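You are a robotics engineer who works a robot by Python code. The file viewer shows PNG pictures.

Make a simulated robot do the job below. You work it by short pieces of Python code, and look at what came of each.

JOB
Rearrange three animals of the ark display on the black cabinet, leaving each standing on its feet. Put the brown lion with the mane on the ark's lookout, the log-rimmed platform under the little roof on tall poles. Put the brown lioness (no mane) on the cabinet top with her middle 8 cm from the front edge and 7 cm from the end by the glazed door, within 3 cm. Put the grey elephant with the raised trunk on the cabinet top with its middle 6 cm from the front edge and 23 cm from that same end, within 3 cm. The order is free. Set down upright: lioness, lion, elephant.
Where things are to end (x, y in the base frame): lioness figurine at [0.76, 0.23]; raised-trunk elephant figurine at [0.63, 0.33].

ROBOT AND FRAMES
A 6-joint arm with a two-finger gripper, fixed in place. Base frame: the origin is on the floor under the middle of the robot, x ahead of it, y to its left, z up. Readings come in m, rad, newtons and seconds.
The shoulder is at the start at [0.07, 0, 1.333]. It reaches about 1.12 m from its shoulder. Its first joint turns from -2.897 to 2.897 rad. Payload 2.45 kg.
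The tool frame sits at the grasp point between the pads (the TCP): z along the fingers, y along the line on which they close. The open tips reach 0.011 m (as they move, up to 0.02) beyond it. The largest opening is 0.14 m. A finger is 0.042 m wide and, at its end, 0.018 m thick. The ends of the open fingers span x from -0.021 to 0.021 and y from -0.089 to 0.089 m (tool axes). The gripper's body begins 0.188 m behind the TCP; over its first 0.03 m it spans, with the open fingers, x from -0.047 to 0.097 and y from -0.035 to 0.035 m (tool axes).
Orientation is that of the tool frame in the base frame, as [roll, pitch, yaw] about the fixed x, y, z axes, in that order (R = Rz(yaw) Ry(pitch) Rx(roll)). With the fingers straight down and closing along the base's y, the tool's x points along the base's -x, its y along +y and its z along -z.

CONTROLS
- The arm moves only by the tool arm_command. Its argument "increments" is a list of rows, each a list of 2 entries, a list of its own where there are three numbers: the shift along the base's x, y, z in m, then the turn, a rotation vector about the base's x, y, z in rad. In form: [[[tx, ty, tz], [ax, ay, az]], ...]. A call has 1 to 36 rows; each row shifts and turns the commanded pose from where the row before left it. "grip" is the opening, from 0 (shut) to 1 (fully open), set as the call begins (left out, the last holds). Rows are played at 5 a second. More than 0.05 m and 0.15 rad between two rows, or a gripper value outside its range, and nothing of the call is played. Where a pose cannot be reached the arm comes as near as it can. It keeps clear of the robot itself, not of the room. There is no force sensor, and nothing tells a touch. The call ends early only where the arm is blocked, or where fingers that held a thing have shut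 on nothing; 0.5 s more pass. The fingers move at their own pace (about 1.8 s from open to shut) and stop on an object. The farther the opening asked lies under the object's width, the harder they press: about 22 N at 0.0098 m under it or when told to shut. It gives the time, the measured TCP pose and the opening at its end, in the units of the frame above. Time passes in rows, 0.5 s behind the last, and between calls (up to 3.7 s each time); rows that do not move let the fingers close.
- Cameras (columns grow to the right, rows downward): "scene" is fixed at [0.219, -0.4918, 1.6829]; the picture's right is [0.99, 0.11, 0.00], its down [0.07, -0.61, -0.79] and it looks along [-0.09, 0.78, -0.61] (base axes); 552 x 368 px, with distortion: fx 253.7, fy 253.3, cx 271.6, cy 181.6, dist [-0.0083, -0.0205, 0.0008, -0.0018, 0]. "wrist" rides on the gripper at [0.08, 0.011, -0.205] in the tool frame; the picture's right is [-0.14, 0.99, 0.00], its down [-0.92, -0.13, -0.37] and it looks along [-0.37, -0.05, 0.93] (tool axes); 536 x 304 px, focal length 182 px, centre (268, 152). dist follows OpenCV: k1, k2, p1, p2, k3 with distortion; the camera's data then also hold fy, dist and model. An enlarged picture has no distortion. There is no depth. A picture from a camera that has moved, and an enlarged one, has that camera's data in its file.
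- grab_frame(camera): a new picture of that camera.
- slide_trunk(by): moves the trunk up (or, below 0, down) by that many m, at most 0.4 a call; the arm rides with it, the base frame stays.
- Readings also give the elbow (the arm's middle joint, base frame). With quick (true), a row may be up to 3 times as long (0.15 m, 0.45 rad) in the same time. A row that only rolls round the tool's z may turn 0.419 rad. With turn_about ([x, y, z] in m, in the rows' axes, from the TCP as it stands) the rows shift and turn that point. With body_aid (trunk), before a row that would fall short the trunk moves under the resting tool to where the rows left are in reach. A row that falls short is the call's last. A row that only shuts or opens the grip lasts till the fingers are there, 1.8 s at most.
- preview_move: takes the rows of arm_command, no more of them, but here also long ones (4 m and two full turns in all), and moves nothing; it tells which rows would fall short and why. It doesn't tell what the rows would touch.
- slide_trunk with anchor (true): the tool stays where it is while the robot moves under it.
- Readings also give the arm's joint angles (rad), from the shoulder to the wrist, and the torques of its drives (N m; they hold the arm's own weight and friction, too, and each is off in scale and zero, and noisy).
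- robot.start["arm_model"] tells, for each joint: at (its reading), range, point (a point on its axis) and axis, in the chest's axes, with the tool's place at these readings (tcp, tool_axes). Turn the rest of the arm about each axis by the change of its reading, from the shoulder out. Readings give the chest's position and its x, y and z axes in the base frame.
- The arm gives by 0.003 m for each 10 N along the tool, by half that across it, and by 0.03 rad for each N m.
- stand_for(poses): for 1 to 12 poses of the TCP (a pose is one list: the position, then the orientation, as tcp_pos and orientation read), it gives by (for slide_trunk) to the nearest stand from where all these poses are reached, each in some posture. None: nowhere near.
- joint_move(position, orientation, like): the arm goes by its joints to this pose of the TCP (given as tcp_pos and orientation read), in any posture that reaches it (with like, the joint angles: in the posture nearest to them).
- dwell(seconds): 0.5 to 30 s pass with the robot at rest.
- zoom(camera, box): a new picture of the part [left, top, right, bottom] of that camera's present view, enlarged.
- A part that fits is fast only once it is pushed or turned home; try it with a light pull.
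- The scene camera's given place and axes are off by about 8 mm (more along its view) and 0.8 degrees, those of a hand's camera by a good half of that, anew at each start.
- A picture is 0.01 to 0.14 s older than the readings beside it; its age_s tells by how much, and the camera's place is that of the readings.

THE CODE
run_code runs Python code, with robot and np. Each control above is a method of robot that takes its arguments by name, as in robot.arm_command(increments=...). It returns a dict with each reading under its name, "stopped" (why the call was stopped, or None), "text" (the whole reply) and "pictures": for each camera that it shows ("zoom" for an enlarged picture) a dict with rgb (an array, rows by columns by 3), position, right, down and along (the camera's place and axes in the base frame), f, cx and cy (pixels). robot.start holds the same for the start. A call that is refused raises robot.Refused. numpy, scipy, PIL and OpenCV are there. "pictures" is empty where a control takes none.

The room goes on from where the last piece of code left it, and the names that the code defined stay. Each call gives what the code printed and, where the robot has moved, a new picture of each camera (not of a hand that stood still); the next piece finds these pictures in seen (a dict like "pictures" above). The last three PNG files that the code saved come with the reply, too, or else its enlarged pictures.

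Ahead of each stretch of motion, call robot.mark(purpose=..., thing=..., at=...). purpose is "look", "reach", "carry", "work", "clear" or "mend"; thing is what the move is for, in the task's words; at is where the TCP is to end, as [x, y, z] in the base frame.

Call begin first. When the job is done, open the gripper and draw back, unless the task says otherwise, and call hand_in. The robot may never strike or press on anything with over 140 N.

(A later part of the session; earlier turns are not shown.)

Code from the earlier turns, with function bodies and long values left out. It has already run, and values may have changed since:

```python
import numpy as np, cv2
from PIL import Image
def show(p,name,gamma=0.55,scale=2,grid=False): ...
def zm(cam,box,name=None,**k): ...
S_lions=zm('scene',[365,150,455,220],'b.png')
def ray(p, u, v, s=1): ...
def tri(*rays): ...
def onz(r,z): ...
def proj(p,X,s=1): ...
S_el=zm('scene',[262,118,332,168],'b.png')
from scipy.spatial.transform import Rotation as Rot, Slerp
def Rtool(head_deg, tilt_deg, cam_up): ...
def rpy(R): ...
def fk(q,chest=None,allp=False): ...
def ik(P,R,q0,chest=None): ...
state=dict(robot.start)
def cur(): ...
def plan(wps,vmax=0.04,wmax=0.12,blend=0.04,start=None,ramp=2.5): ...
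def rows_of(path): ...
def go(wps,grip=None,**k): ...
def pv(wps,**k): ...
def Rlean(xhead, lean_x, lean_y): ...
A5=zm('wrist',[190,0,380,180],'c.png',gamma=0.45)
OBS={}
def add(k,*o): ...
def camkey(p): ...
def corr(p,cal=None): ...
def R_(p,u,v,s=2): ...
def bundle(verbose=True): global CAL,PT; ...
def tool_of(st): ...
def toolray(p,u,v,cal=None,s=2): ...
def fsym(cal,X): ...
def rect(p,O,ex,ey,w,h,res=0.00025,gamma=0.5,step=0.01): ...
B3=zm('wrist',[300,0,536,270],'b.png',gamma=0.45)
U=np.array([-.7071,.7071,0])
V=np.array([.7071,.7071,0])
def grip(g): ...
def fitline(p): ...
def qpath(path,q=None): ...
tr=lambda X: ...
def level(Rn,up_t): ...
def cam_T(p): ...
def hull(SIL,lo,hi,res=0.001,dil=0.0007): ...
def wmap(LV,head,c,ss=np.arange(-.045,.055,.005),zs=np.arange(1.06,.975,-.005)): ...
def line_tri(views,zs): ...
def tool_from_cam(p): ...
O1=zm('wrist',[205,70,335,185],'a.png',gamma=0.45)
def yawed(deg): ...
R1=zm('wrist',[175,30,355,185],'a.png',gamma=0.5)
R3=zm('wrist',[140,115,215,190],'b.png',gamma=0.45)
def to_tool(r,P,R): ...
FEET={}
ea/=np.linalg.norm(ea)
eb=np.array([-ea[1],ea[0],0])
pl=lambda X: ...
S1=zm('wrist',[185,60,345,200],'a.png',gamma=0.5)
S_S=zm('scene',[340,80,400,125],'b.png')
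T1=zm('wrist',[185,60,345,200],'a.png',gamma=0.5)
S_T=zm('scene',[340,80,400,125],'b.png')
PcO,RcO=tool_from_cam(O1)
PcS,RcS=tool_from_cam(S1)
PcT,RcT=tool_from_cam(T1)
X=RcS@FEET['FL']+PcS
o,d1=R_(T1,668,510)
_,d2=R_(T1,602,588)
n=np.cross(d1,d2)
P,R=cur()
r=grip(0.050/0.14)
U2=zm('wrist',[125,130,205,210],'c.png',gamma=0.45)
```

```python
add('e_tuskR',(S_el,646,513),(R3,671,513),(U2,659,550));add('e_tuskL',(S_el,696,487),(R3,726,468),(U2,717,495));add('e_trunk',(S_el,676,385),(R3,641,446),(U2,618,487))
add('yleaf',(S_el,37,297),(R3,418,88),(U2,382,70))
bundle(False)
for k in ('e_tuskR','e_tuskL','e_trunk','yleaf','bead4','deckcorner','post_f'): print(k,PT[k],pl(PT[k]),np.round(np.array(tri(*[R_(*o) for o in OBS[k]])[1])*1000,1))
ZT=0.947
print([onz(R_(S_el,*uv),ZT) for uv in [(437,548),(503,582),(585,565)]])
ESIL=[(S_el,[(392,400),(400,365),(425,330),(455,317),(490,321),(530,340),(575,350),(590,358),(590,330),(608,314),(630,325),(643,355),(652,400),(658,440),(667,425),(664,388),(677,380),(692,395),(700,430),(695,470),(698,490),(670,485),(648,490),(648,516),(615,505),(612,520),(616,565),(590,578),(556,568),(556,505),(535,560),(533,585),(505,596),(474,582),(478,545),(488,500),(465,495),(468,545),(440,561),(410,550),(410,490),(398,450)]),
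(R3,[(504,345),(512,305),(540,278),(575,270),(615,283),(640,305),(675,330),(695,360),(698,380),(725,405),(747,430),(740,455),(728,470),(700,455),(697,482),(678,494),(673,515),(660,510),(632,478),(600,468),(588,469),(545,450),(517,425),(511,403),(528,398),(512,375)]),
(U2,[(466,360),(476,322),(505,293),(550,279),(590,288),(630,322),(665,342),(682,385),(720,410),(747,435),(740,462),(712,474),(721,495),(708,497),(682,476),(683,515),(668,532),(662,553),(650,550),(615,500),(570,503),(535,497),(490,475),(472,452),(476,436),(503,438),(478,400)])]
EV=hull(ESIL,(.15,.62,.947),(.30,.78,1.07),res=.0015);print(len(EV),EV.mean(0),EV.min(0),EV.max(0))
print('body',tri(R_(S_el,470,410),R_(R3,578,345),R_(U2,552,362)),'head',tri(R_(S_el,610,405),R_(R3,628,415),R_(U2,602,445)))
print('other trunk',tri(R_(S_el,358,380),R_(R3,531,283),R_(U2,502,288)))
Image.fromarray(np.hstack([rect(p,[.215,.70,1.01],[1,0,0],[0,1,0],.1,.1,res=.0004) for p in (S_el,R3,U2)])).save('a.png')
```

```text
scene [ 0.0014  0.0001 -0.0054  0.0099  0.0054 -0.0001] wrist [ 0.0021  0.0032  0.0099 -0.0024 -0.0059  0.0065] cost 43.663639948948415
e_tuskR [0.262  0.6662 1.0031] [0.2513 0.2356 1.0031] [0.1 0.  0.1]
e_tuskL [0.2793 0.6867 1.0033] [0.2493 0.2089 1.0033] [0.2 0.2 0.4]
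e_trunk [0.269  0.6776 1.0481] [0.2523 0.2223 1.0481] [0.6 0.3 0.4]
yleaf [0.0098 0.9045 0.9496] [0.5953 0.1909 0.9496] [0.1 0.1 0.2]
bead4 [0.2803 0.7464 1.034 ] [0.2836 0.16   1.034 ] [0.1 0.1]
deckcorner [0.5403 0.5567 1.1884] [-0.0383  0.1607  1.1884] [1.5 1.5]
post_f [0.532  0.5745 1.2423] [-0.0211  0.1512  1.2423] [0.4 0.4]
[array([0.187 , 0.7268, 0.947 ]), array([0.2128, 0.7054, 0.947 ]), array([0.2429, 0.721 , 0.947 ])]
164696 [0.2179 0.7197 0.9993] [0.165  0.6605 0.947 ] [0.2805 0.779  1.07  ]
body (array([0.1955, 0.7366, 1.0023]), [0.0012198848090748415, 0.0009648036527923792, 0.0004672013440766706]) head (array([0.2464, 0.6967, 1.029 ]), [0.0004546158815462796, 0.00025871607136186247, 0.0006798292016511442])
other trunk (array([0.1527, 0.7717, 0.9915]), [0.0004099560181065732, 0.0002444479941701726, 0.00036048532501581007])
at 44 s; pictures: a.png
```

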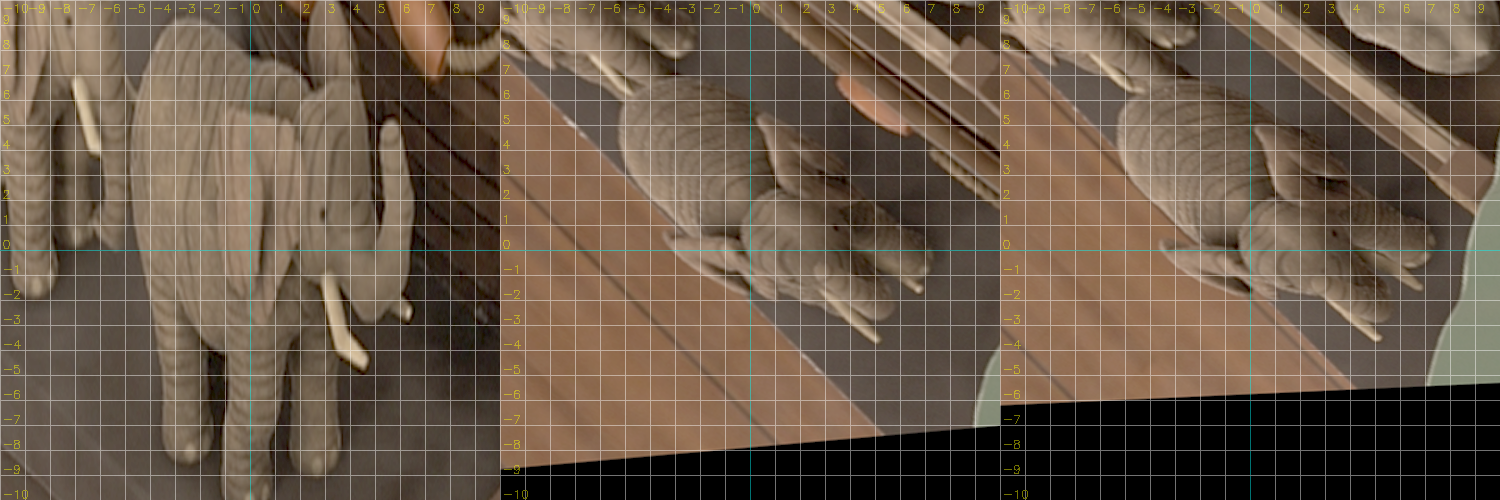

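```python
def ab(a,b,z):
    X=PT['platcorner']+a*ea+b*eb;X[2]=z;return X
P,R=cur()
w1=[(P-0.085*R[:,2],R,0.022)]
R_el=Rlean(142,0,-3)
w2=[(ab(.03,.20,1.36),Rtool(108,40,True),0.04),(ab(.20,.255,1.27),Rlean(130,-12,-2),0.04),(ab(.325,.25,1.135),R_el,0.035)]
pa=plan(w1+w2);print(qpath(pa)[::3])
print([np.round(pl(p-0.32*r[:,2]),2) for p,r in pa[::3]])
_=pv(w1+w2)
robot.mark(purpose='clear',thing='brown lion with the mane',at=w1[0][0].tolist())
r=go(w1+w2[:1])
robot.mark(purpose='reach',thing='grey elephant with the raised trunk',at=[.198,.735,1.0])
r=go(w2[1:],grip=0.07/0.14)
stV=dict(state)
V1=zm('wrist',[215,60,395,200],'a.png',gamma=0.45)
S_V=zm('scene',[340,80,400,125],'b.png')
S_V2=zm('scene',[250,85,350,170],'c.png')
```

```text
[[-0.7114  0.6944  1.3031  0.9992  0.8857  1.5564  0.    ]
 [-0.6757  0.6406  1.3371  0.9857  0.9239  1.5549  0.    ]
 [-0.6403  0.5309  1.4026  0.8976  1.0097  1.5784  0.    ]
 [-0.7771  0.4293  1.4761  0.6247  1.0636  1.6812  0.    ]
 [-1.038   0.4781  1.4307  0.3091  1.079   1.8638  0.    ]
 [-1.236   0.6043  1.3584  0.1195  1.0775  1.9857  0.    ]
 [-1.3732  0.769   1.2486  0.0014  1.0639  2.0647  0.    ]]
[array([-0.14,  0.24,  1.5 ]), array([-0.16,  0.26,  1.53]), array([-0.17,  0.3 ,  1.57]), array([-0.08,  0.31,  1.61]), array([0.07, 0.29, 1.59]), array([0.2 , 0.28, 1.54]), array([0.3 , 0.27, 1.47])]
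every row is in reach
9 rows clock: 46.4
tcp_pos: [0.4605, 0.5656, 1.3611]
orientation: [3.133, -0.697, 1.888]
grip_width: 0.0504
joint angles: [-0.684, 0.428, 0.0, 1.478, 0.747, 1.073, 1.627]
joint torques: [1.0, -22.59, -0.12, -9.91, 0.93, -0.11, 0.18]
elbow: [0.2314, 0.1307, 1.6964]
joints allow a turn about the tool's z of: [1.396, -4.538]
trunk travel left (down, up): [-0.143, 0.087]
chest position: [0.0403, -0.0007, 1.3321]
chest axes: [[1.0, 0.0, 0.0001], [0.0, 1.0, 0.0001], [-0.0001, -0.0001, 1.0]]
13 rows clock: 49.4
tcp_pos: [0.1954, 0.7001, 1.1342]
orientation: [3.093, -0.005, 2.472]
grip_width: 0.0705
joint angles: [-1.403, 0.827, 0.0, 1.196, -0.024, 1.075, 2.084]
joint torques: [0.98, -31.33, 0.07, -9.53, 0.16, -0.18, 0.21]
elbow: [0.1276, 0.3277, 1.585]
joints allow a turn about the tool's z of: [0.873, -5.061]
trunk travel left (down, up): [-0.143, 0.087]
chest position: [0.0406, -0.0007, 1.3321]
chest axes: [[1.0, 0.0001, -0.0001], [-0.0001, 1.0, 0.0001], [0.0001, -0.0001, 1.0]]
at 49 s; pictures: scene, wrist, a.png, b.png, c.png
```

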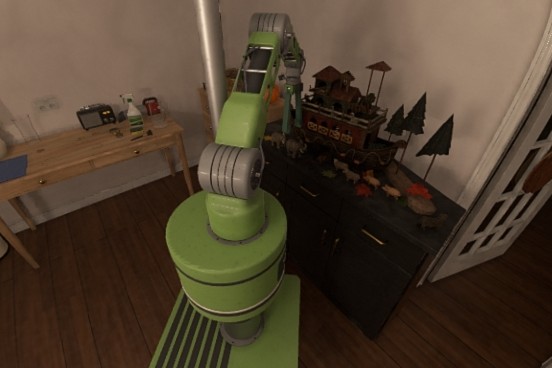

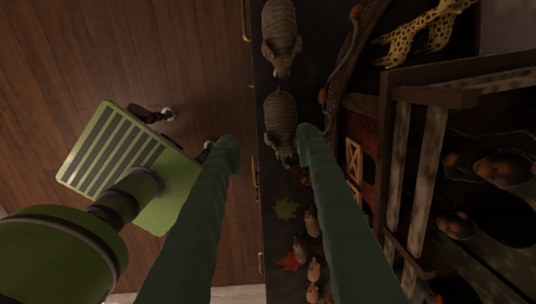

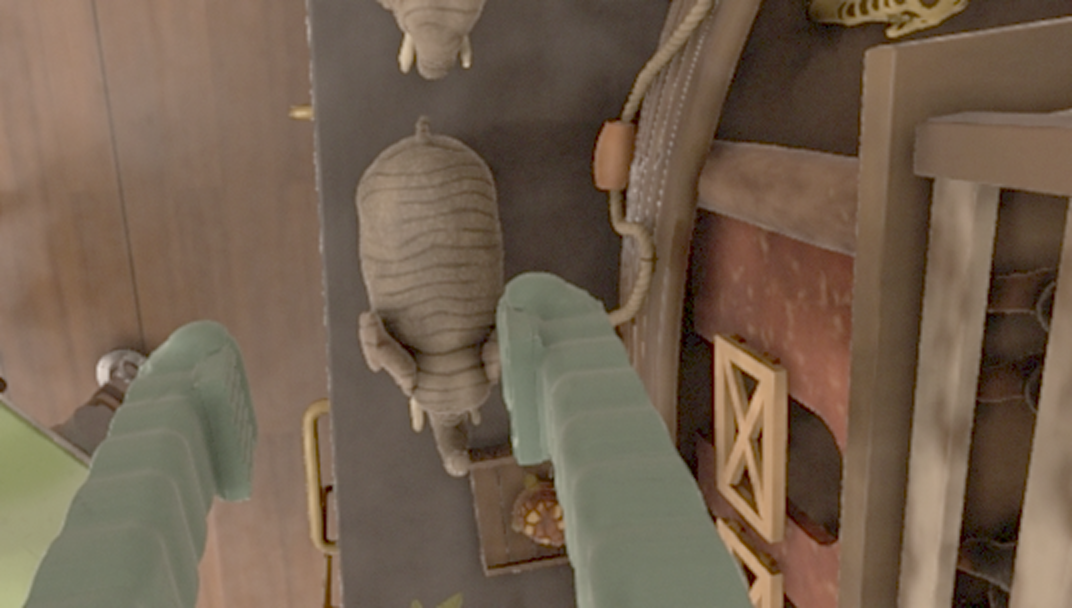

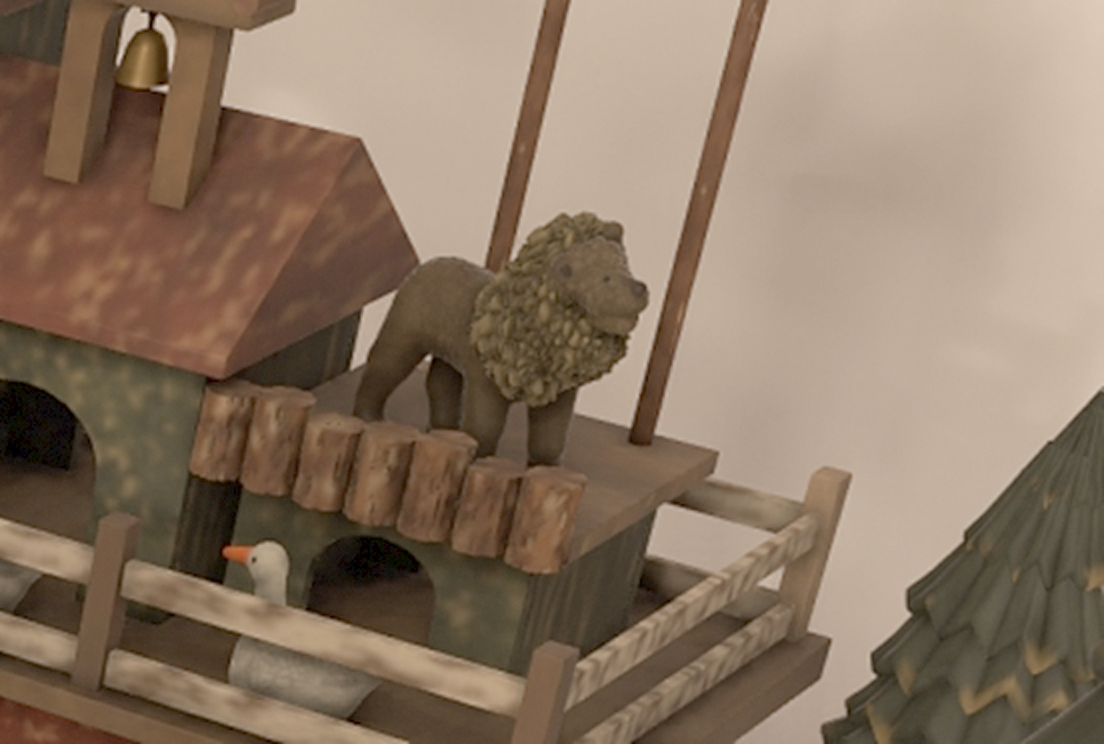

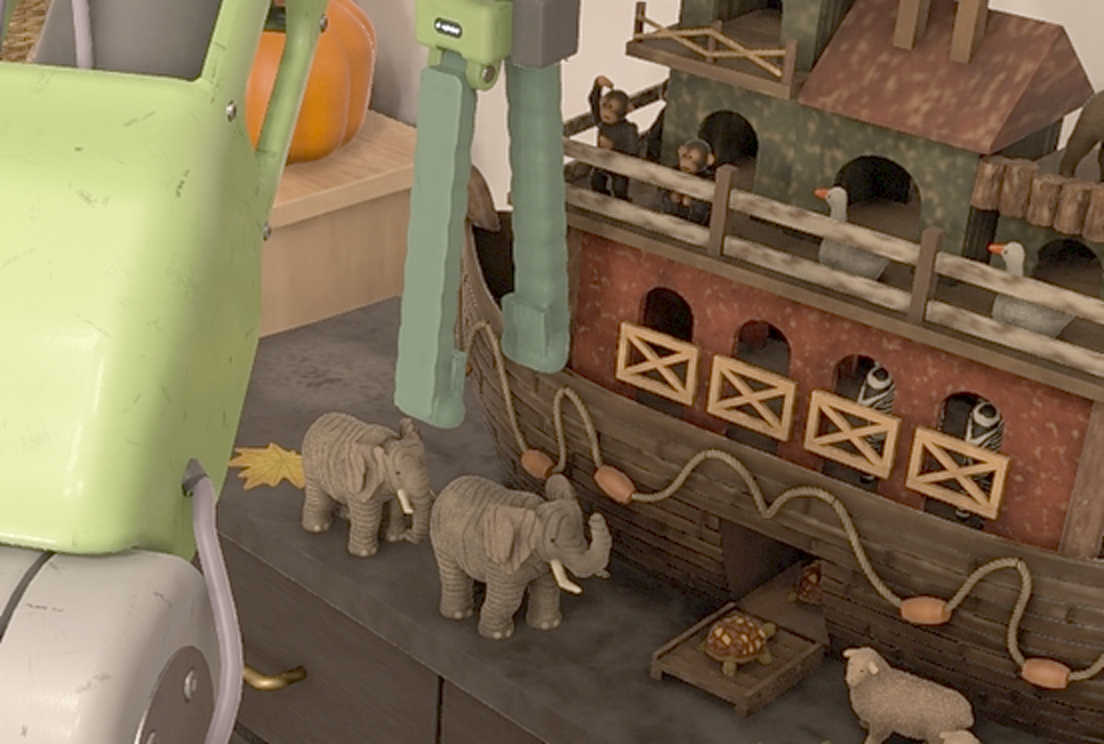

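```python
add('e_tuskR',(V1,418,431));add('e_tuskL',(V1,477,424));add('e_trunk',(V1,458,466));add('bead5',(V1,614,156),(S_el,575,297))
add('gate_tl',(V1,786,369),(S_el,719,57));add('gate_tr',(V1,781,541),(S_el,852,98));add('gate_bl',(V1,717,335),(S_el,710,149));add('ropetop',(V1,646,250),(S_el,623,172))
bundle(False)
for k in ('e_tuskR','e_tuskL','e_trunk','bead4','bead5','gate_tl','gate_tr','gate_bl','ropetop','yleaf','corner','rleaf_c'): print(k,PT[k],pl(PT[k]),np.round(np.array(tri(*[R_(*o) for o in OBS[k]])[1])*1000,1))
print('deck edge',[pl(onz(R_(V1,*uv),1.188)) for uv in [(864,55),(838,600)]],'rim',[pl(onz(R_(V1,*uv),1.088)) for uv in [(665,250),(685,130),(652,400)]])
ESIL.append((V1,[(357,200),(368,165),(390,143),(415,135),(418,118),(430,118),(432,135),(462,142),(490,168),(502,230),(504,285),(525,300),(520,360),(492,390),(481,420),(468,425),(469,470),(455,476),(444,465),(430,420),(418,433),(410,395),(385,372),(368,368),(359,325),(370,308),(360,260)]))
EV=hull(ESIL,(.15,.62,.947),(.30,.78,1.07),res=.0015)
a=onz(R_(V1,428,200),1.005);b=onz(R_(V1,450,385),1.03);print(a,b,np.degrees(np.arctan2(*(a-b)[[1,0]])))
print(tri(R_(S_el,470,410),R_(R3,578,345),R_(U2,552,362),R_(V1,431,225)))
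cE=np.array([.1975,.735,0]);wmap(EV,141.5,cE,ss=np.arange(-.06,.05,.005),zs=np.arange(1.055,.945,-.01))
print(pl(cE));hE=np.radians(141.5);fE=np.array([np.cos(hE),np.sin(hE),0]);rE=np.array([np.sin(hE),-np.cos(hE),0])
print(((EV-cE)@fE).min(),((EV-cE)@fE).max(),((EV-cE)@fE).mean())
Image.fromarray(np.hstack([rect(V1,cE+[0,0,1.003],rE,fE,.08,.1,res=.0003),rect(S_el,cE+[0,0,1.0],-fE,[0,0,1],.11,.1,res=.0003)])).save('a.png')
```

```text
scene [ 0.0016 -0.0001 -0.0062  0.0096  0.0048 -0.0001] wrist [ 0.0022  0.0032  0.0098 -0.0026 -0.0062  0.0062] cost 47.338265771066986
e_tuskR [0.2615 0.6659 1.0031] [0.2514 0.236  1.0031] [0.2 0.1 0.2 0.1]
e_tuskL [0.2789 0.6864 1.0033] [0.2494 0.2092 1.0033] [0.2 0.2 0.4 0. ]
e_trunk [0.2682 0.6773 1.0477] [0.2526 0.2229 1.0477] [0.8 0.3 0.6 0.9]
bead4 [0.2799 0.7465 1.0339] [0.2838 0.1601 1.0339] [0.1 0.1]
bead5 [0.232  0.8033 1.0155] [0.356  0.1421 1.0155] [0.1 0.1]
gate_tl [0.2779 0.7793 1.1267] [0.3047 0.1347 1.1267] [1.2 1.2]
gate_tr [0.3223 0.7451 1.1282] [0.2487 0.1362 1.1282] [0.1 0.1]
gate_bl [0.2764 0.7766 1.0916] [0.3044 0.1377 1.0916] [0.1 0.1]
ropetop [0.2445 0.7804 1.0786] [0.3324 0.1534 1.0786] [1.1 1.1]
yleaf [0.0093 0.9041 0.9497] [0.5954 0.1915 0.9497] [0.1 0.1 0.2]
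corner [0.7504 0.123  0.9465] [-0.4632  0.3883  0.9465] [0.2 0.2 0.1]
rleaf_c [0.5078 0.4066 0.9495] [-0.1002  0.3012  0.9495] [0.5 0.2 1.  0.5]
deck edge [array([0.3873, 0.1533, 1.188 ]), array([0.2745, 0.1548, 1.188 ])] rim [array([0.3343, 0.1515, 1.088 ]), array([0.369 , 0.1436, 1.088 ]), array([0.2844, 0.1586, 1.088 ])]
[0.1925 0.742  1.005 ] [0.2468 0.696  1.03  ] 139.74434631242158
(array([0.1973, 0.7352, 1.0045]), [0.0027382170394388383, 0.001378431680032672, 0.0008899147275177945, 0.0031207083082787574])
141.5 left
      -60 -55 -50 -45 -40 -35 -30 -25 -20 -15 -10  -5   0   5  10  15  20  25  30  35  40  45
1.055  18  17  22  26   .   .   .   .   .   .   .   .   .   .   .   .   .   .   .   .   .   .
1.045  18  21  25  30  30  28  19  18  18  16  15  13   .   .   .   .   .   .   .   .   .   .
1.035  20  24  31  32  33  32  31  22  22  21  21  19  18  16  11   6   .   .   .   .   .   .
1.025  21  27  32  32  33  33  31  28  25  25  24  23  22  20  20  16  11   3   .   .   .   .
1.015  25  27  31  32  34  32  28  28  28  28  27  26  27  26  25  22  21  16   9  -2   .   .
1.005  21  26  29  31  34  30  28  28  28  29  28  28  28  26  27  25  23  20  12   5  -2   .
0.995  18  21  25  30  32  28  28  29  28  29  28  28  27  26  26  25  21  17  13  -2  -4   .
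0.985  20  19  24  26  29  28  28  27  28  29  28  28  27  26  26  24  19  15  11  -2  -4   .
0.975  21  16  22  24  26  28  28  23  28  29  28  28  27  26  24  20  16  13   9  -4  -6   .
0.965  18  16  23  23  24  26  28  25  29  29  28  28  27  26  24  18  12   8   4  -5  -6   .
0.955 -13  -5  24  24  24  25  26  25  19  29  28  28  27  26  22  18  11   5   1  -5   .   .
141.5 right
      -60 -55 -50 -45 -40 -35 -30 -25 -20 -15 -10  -5   0   5  10  15  20  25  30  35  40  45
1.055  12  14  13 -21   .   .   .   .   .   .   .   .   .   .   .   .   .   .   .   .   .   .
1.045  19  22  26  28  29  29  -5  -5  -5  -5  -5  -7   .   .   .   .   .   .   .   .   .   .
1.035  23  29  29  31  32  32  32  14  11  10  10  10  10  11   7   4   .   .   .   .   .   .
1.025  26  31  32  33  34  34  31  27  27  27  25  23  23  24  24  22  16   9   .   .   .   .
1.015  29  32  32  33  34  34  31  29  28  29  29  30  29  28  28  26  23  20  14   6   .   .
1.005  28  27  29  30  32  33  31  31  30  31  31  30  30  29  29  28  25  22  18   7   6   .
0.995  28  27  28  28  29  30  32  32  33  32  31  30  29  28  28  28  27  24  18   8   8   .
0.985  28  27  27  28  26  27  28  29  30  32  32  30  29  28  27  27  27  24  16   9   8   .
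0.975  27  27  27  28  26  26  25  26  27  28  29  30  30  28  27  26  25  24  16  10   8   .
0.965  13  20  24  27  27  26  25  25  24  25  26  28  30  28  27  26  25  24  16  11   8   .
0.955  15  22  26  27  26  26  25  25  23  22  23  24  26  28  28  27  25  24  14  12   .   .
[0.3438 0.2177 0.    ]
-0.10431713320291476 0.04020609313467755 -0.02567821981898041
at 49 s; pictures: a.png
```

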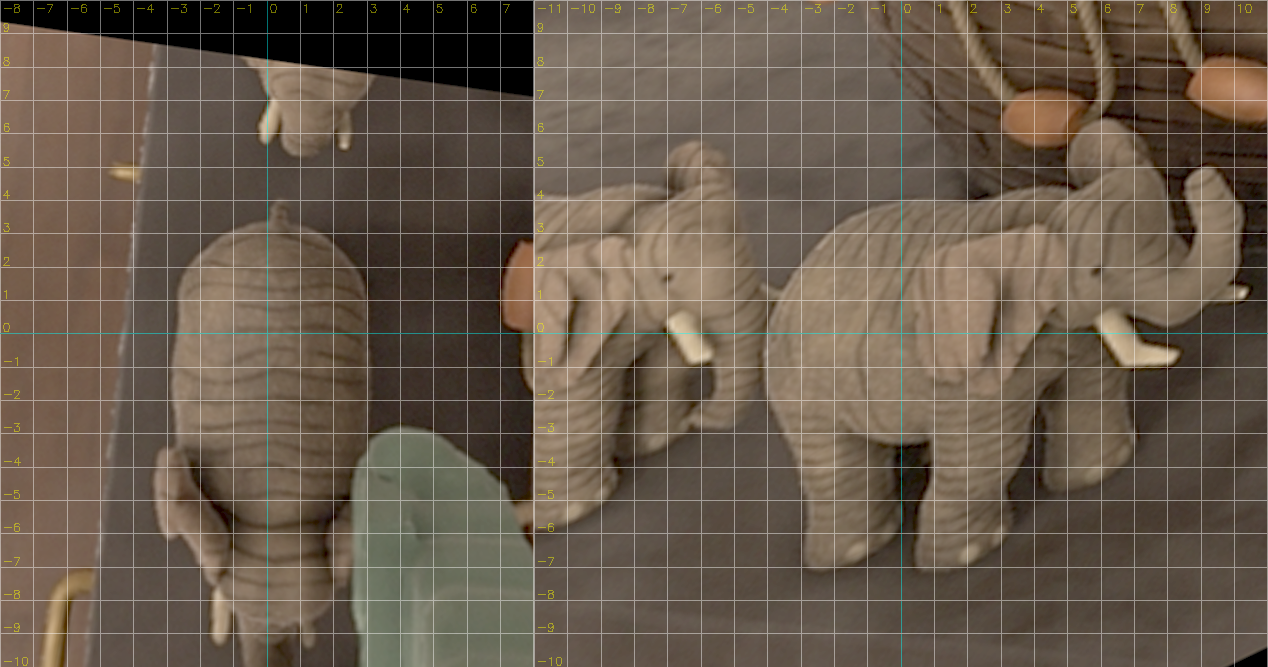

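```python
P,R=cur();PcV,RcV=tool_from_cam(V1);off=P-PcV;print(off)
R_el=Rlean(140.7,0,-2)
G_el=cE-0.0035*fE+0.0008*rE;G_el[2]=0.994
robot.mark(purpose='reach',thing='grey elephant with the raised trunk',at=G_el.tolist())
r=go([(G_el+off+0.011*eb+[0,0,.076],R_el,0.025),(G_el+off+0.002*eb+[0,0,.036],R_el,0.018),(G_el+off,R_el,0.015)])
stW=dict(state)
X1=zm('wrist',[195,75,345,215],'a.png',gamma=0.42)
S_X=zm('scene',[262,118,332,168],'b.png')
Pc,Rc=tool_from_cam(X1);print(Pc,G_el)
Image.fromarray(rect(X1,Pc,Rc[:,1],Rc[:,0],.08,.07,res=.0002)).save('c.png')
```

```text
[0.0007 0.0009 0.0007]
10 rows clock: 51.6
tcp_pos: [0.2003, 0.7334, 0.9953]
orientation: [3.101, 0.004, 2.463]
grip_width: 0.0705
joint angles: [-1.405, 1.1, 0.0, 1.037, -0.028, 0.976, 2.101]
joint torques: [1.65, -34.81, 0.21, -9.45, 0.03, -0.21, 0.22]
elbow: [0.1336, 0.3824, 1.4851]
joints allow a turn about the tool's z of: [0.873, -5.061]
trunk travel left (down, up): [-0.143, 0.087]
chest position: [0.0404, -0.0007, 1.3321]
chest axes: [[1.0, 0.0, 0.0001], [0.0, 1.0, 0.0001], [-0.0001, -0.0001, 1.0]]
[0.1983 0.7318 0.994 ] [0.2007 0.7334 0.994 ]
at 52 s; pictures: scene, wrist, a.png, b.png, c.png
```

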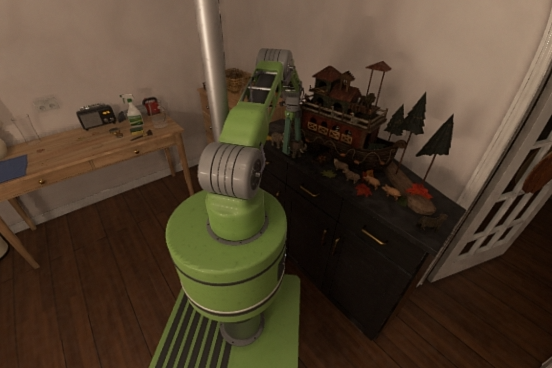

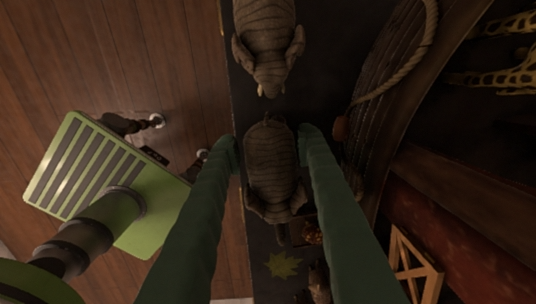

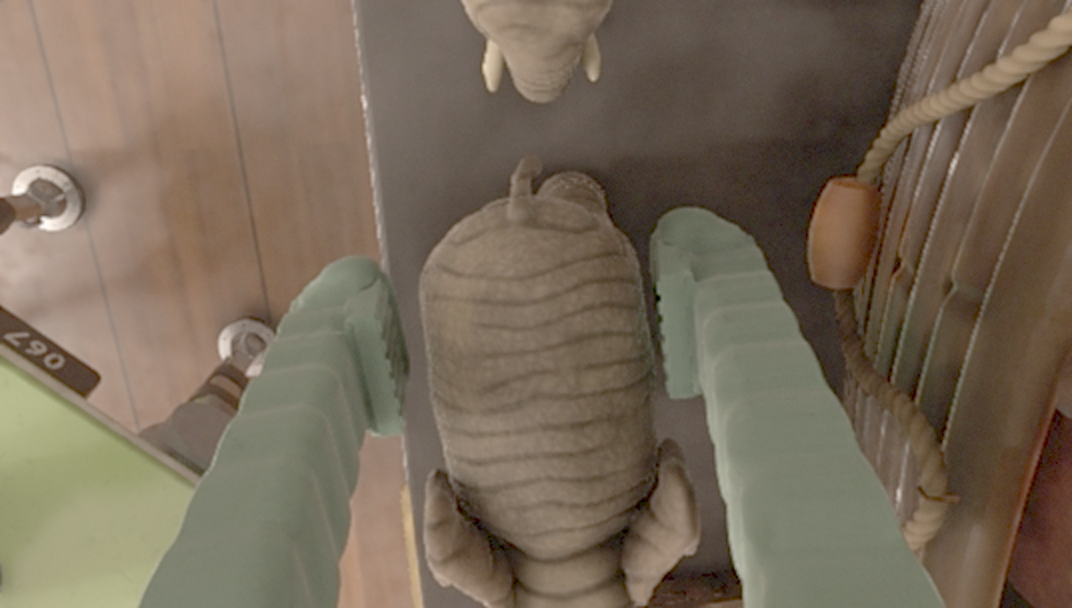

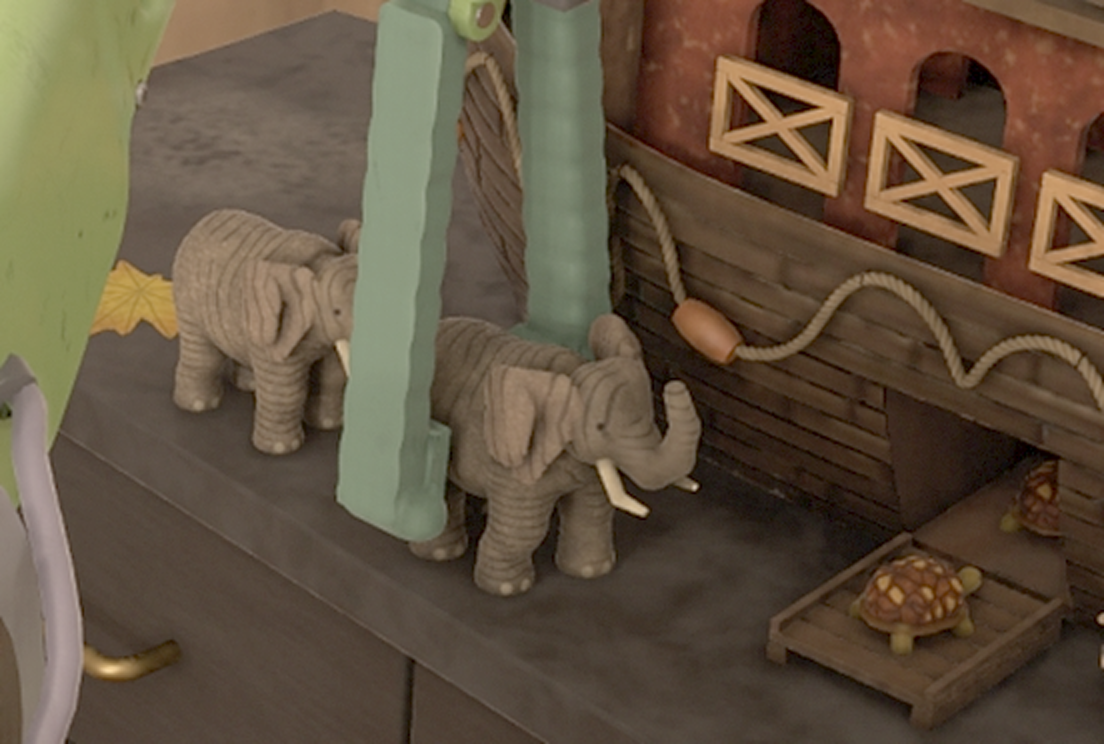

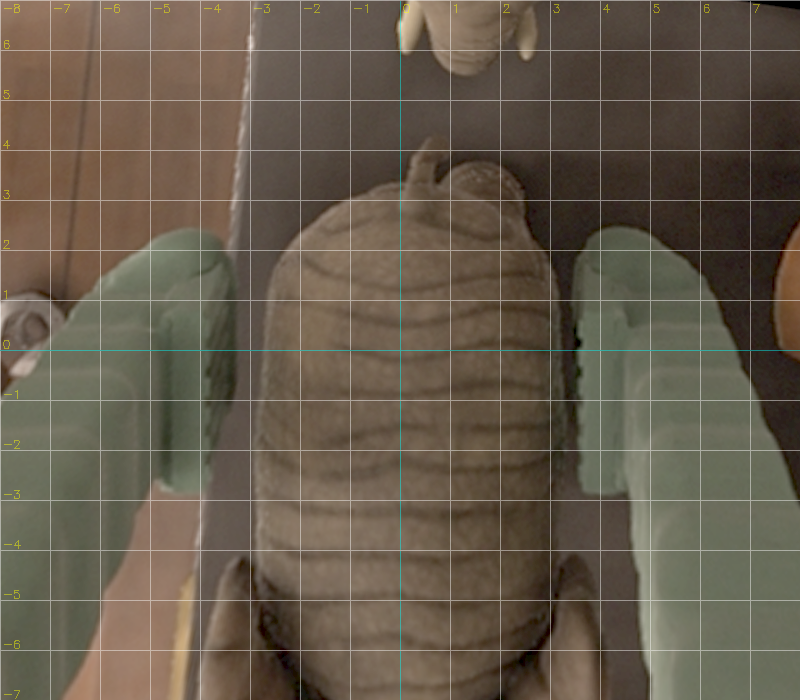

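```python
r=grip(0.044/0.14)
stY=dict(state)
Y1=zm('wrist',[195,95,345,255],'a.png',gamma=0.42)
S_Y=zm('scene',[262,118,332,168])
if 0.050<r['grip_width']<0.064:
    P,R=cur();R_ge=R.copy()
    robot.mark(purpose='carry',thing='grey elephant with the raised trunk',at=[.61,.35,.995])
    r=go([(P+[0,0,.02]+0.002*eb,R)],vmax=0.01)
Z1=zm('wrist',[195,95,345,255],'b.png',gamma=0.42)
S_Z=zm('scene',[262,118,332,168],'c.png')
```

```text
clock: 52.6
tcp_pos: [0.1999, 0.7336, 0.9946]
orientation: [3.101, 0.004, 2.463]
grip_width: 0.0583
joint angles: [-1.405, 1.1, 0.0, 1.037, -0.028, 0.974, 2.1]
joint torques: [1.13, -34.11, -0.25, -9.37, 0.12, 0.19, 0.27]
elbow: [0.1356, 0.3836, 1.4854]
joints allow a turn about the tool's z of: [0.873, -5.061]
trunk travel left (down, up): [-0.143, 0.087]
chest position: [0.0405, -0.0006, 1.3321]
chest axes: [[1.0, 0.0, 0.0], [0.0, 1.0, 0.0], [0.0, 0.0, 1.0]]
5 rows clock: 54.1
tcp_pos: [0.2004, 0.7308, 1.0158]
orientation: [3.104, 0.001, 2.462]
grip_width: 0.0583
joint angles: [-1.403, 1.063, 0.0, 1.051, -0.024, 0.995, 2.096]
joint torques: [0.73, -37.68, -0.03, -10.9, -0.11, -0.26, 0.21]
elbow: [0.1311, 0.3783, 1.5013]
joints allow a turn about the tool's z of: [0.873, -5.061]
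trunk travel left (down, up): [-0.143, 0.087]
chest position: [0.0406, -0.0004, 1.3321]
chest axes: [[1.0, 0.0, 0.0], [0.0, 1.0, -0.0002], [0.0, 0.0002, 1.0]]
at 54 s; pictures: scene, wrist, a.png, b.png, c.png
```

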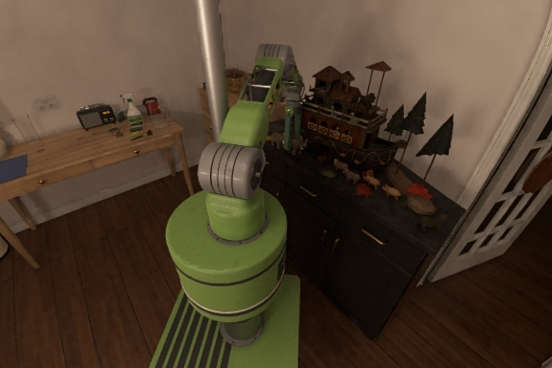

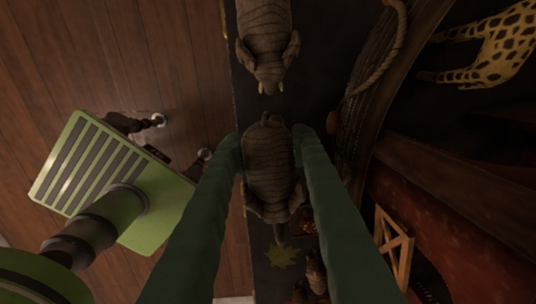

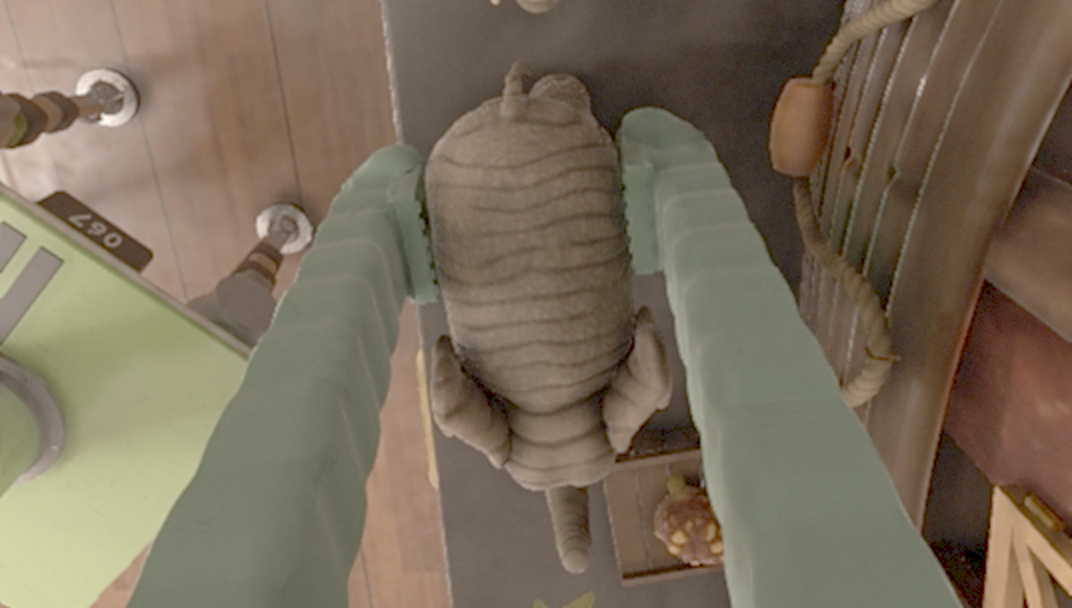

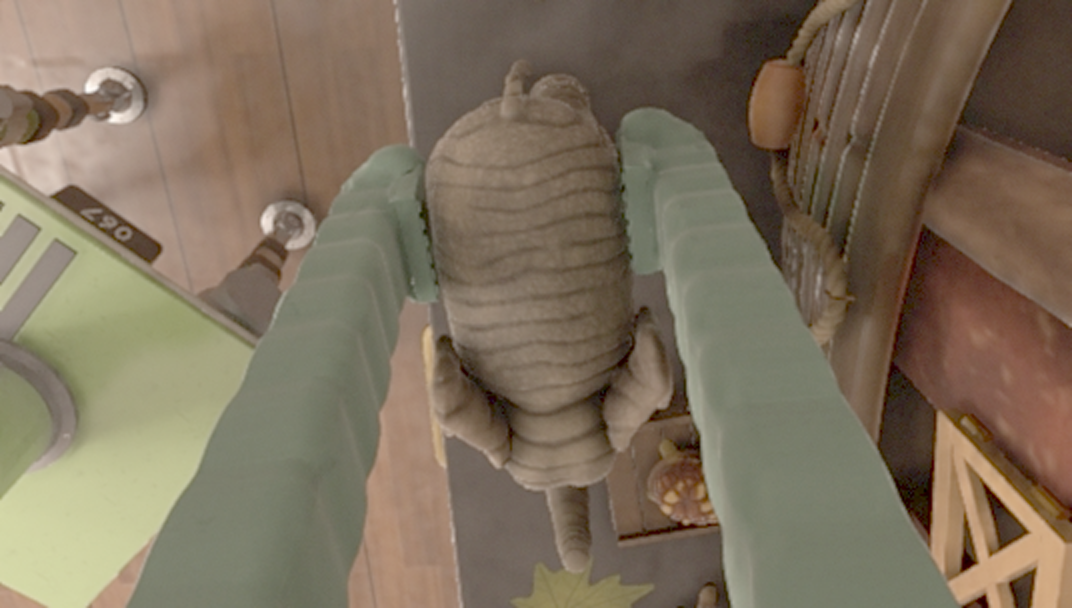

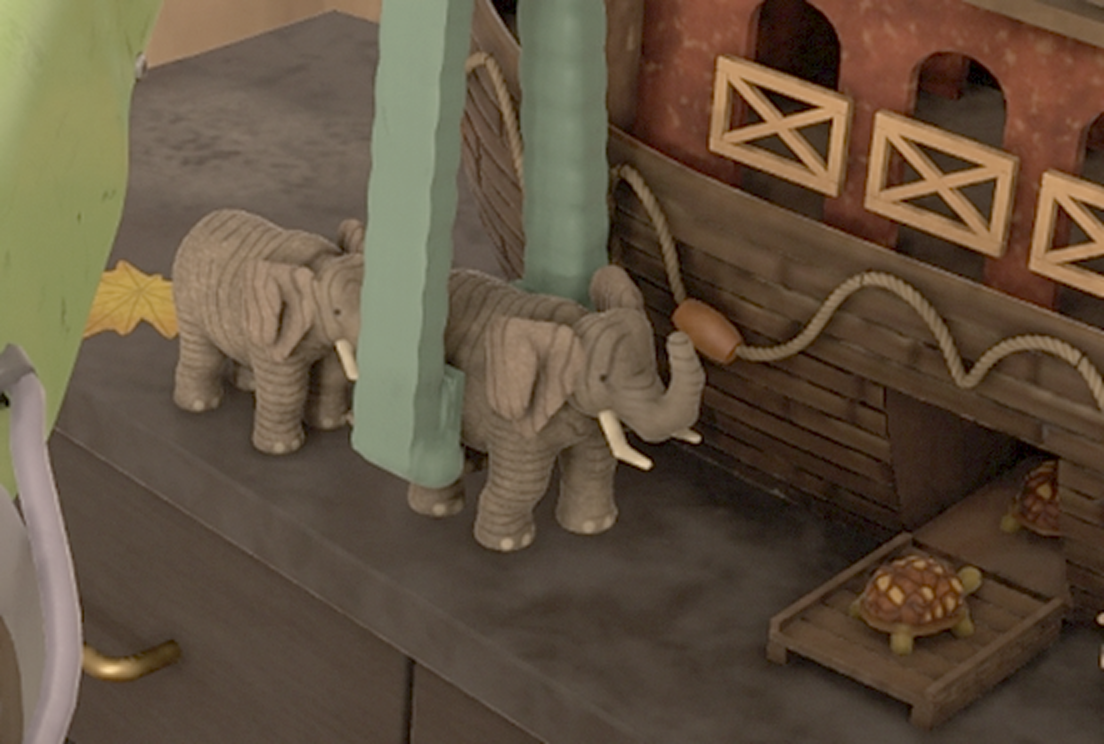

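```python
T_el=np.array([.6135,.343,0])
Image.fromarray(np.hstack([rect(A5,T_el+[0,0,.975],V,U,.11,.12,res=.0004),rect(B3,T_el+[0,0,.948],V,U,.11,.12,res=.0004)])).save('a.png')
print([((onz(R_(S_lions,*uv),.949)-T_el)@V,(onz(R_(S_lions,*uv),.949)-T_el)@U) for uv in [(305,492),(390,535),(410,555),(500,602)]])
print('top near elephant',tri(R_(S_el,585,575),R_(U2,738,462),R_(R3,740,452)),PT['yleaf'],PT['rleaf_c'])
```

```text
[(np.float64(0.07467060884788594), np.float64(0.030582314224708994)), (np.float64(0.07746625361419612), np.float64(-0.00681499641686779)), (np.float64(0.07237680105327934), np.float64(-0.018678616224275822)), (np.float64(0.07446418259991917), np.float64(-0.05662316324686654))]
top near elephant (array([0.2457, 0.7165, 0.9424]), [0.003910951772077905, 0.0020274111460846143, 0.0020522424915026057]) [0.0093 0.9041 0.9497] [0.5078 0.4066 0.9495]
at 54 s; pictures: a.png
```

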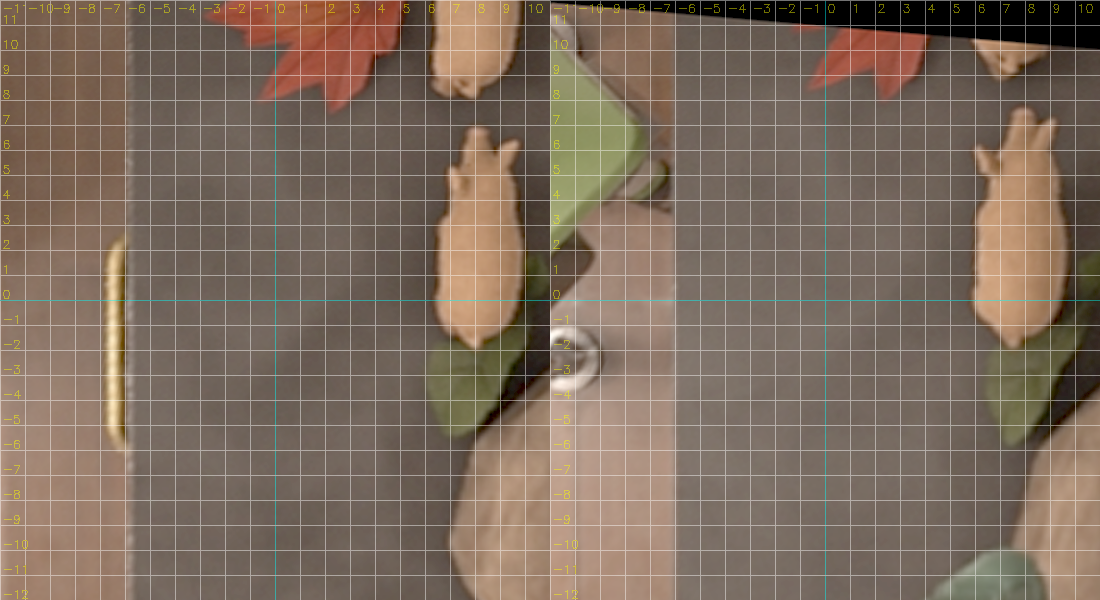

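```python
P,R=cur()
T_el=np.array([.6125,.3418,.9948]);R_pe=Rot.from_euler('z',-5.7,degrees=True).as_matrix()@R_ge
robot.mark(purpose='carry',thing='grey elephant with the raised trunk',at=T_el.tolist())
wps=[(P+[.012,-.014,.05],R_ge,0.022),(T_el+[-.012,.010,.062],R_pe,0.036),(T_el+[0,0,.010],R_pe,0.018),(T_el,R_pe,0.005)]
_=pv(wps)
r=go(wps)
stAA=dict(state)
AA1=zm('wrist',[195,95,345,255],'a.png',gamma=0.42)
S_AA=zm('scene',[360,175,450,240],'b.png')
print(tool_from_cam(AA1)[0],tool_from_cam(Y1)[0],fk(state['joint angles'],state['chest position'])[0],fk(stY['joint angles'],stY['chest position'])[0])
```

```text
every row is in reach
25 rows clock: 59.3
tcp_pos: [0.6104, 0.3416, 0.9952]
orientation: [3.104, 0.01, 2.363]
grip_width: 0.0583
joint angles: [-0.564, 0.86, 0.0, 1.552, -0.002, 0.693, 1.344]
joint torques: [0.29, -32.08, -0.03, -8.73, -0.1, 0.11, 0.33]
elbow: [0.3587, 0.1801, 1.5735]
joints allow a turn about the tool's z of: [1.571, -4.363]
trunk travel left (down, up): [-0.143, 0.087]
chest position: [0.0407, -0.0005, 1.3321]
chest axes: [[1.0, 0.0, -0.0001], [0.0, 1.0, -0.0001], [0.0001, 0.0001, 1.0]]
[0.6114 0.3413 0.9957] [0.2001 0.733  0.9938] [0.6109 0.3408 0.9938] [0.2006 0.7324 0.9932]
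at 59 s; pictures: scene, wrist, a.png, b.png
```

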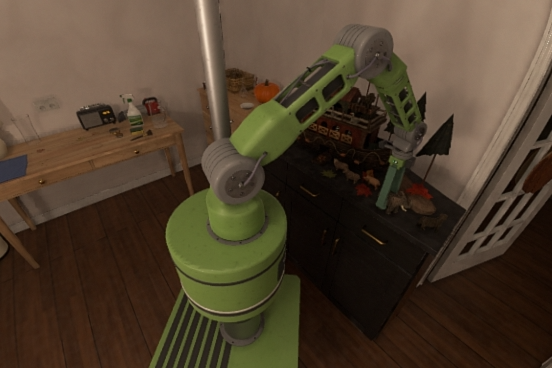

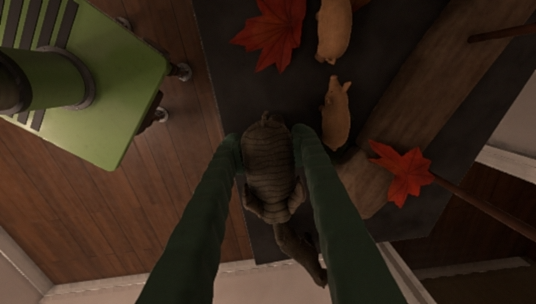

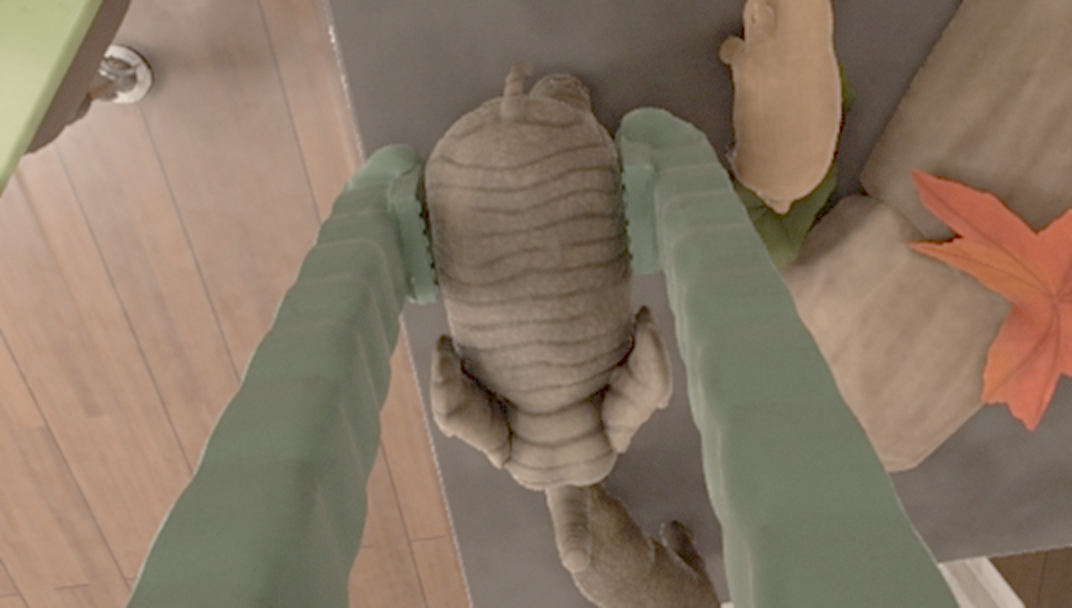

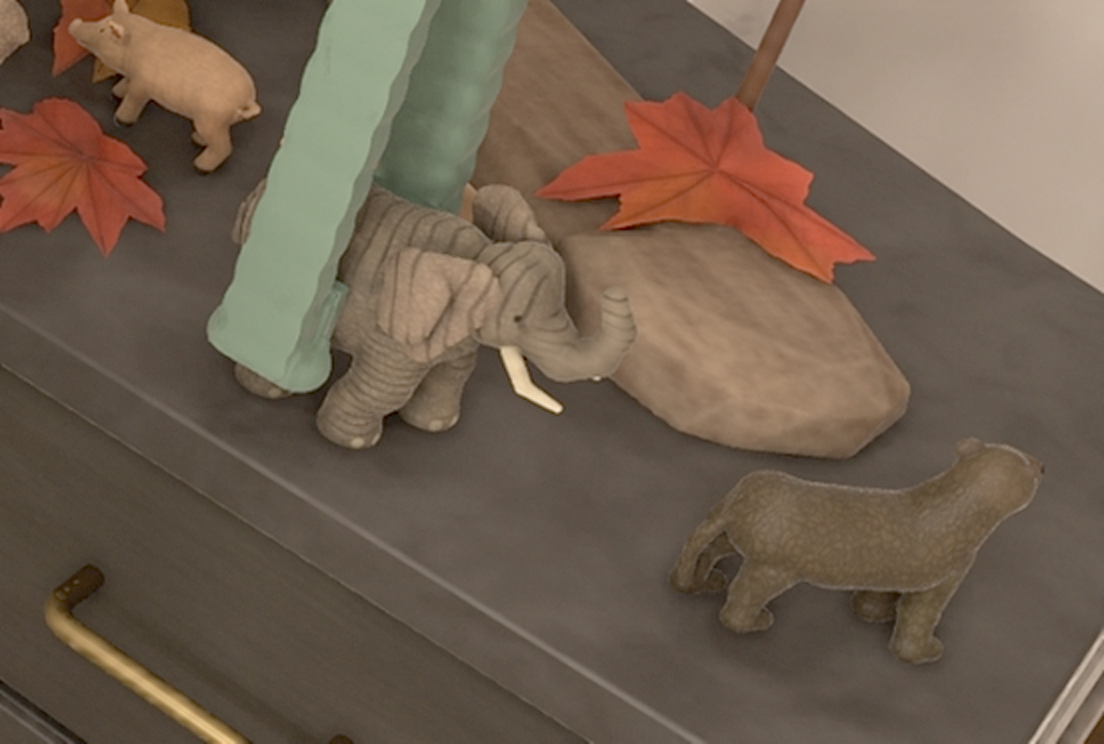

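```python
P,R=cur()
end=np.array([.585,.315,1.17])
robot.mark(purpose='clear',thing='grey elephant with the raised trunk',at=end.tolist())
r=grip(0.0715/0.14)
AB1=zm('wrist',[195,95,345,255])
r=go([(P-0.085*R[:,2],R,0.022),(end,R,0.035)])
AC1=zm('wrist',[190,60,370,240],'a.png',gamma=0.45)
S_AC=zm('scene',[360,175,450,240],'b.png')
S_fin=zm('scene',[250,40,470,260],'c.png')
```

```text
clock: 60.0
tcp_pos: [0.6108, 0.3424, 0.9933]
orientation: [3.104, 0.01, 2.363]
grip_width: 0.0717
joint angles: [-0.565, 0.862, 0.0, 1.548, -0.002, 0.693, 1.346]
joint torques: [0.93, -29.13, -0.38, -7.99, -0.02, -0.03, 0.27]
elbow: [0.359, 0.1822, 1.5752]
joints allow a turn about the tool's z of: [1.571, -4.363]
trunk travel left (down, up): [-0.143, 0.087]
chest position: [0.0405, -0.0006, 1.3321]
chest axes: [[1.0, 0.0, 0.0], [0.0, 1.0, 0.0], [0.0, 0.0, 1.0]]
10 rows clock: 62.5
tcp_pos: [0.5867, 0.3163, 1.1732]
orientation: [3.104, 0.01, 2.363]
grip_width: 0.0717
joint angles: [-0.548, 0.545, 0.0, 1.604, -0.002, 0.955, 1.328]
joint torques: [1.23, -25.18, -0.14, -10.02, -0.03, -0.05, 0.24]
elbow: [0.2842, 0.1309, 1.6667]
joints allow a turn about the tool's z of: [1.571, -4.189]
trunk travel left (down, up): [-0.143, 0.087]
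chest position: [0.0406, -0.0005, 1.3321]
chest axes: [[1.0, 0.0, -0.0001], [0.0, 1.0, -0.0001], [0.0001, 0.0001, 1.0]]
at 62 s; pictures: scene, wrist, a.png, b.png, c.png
```

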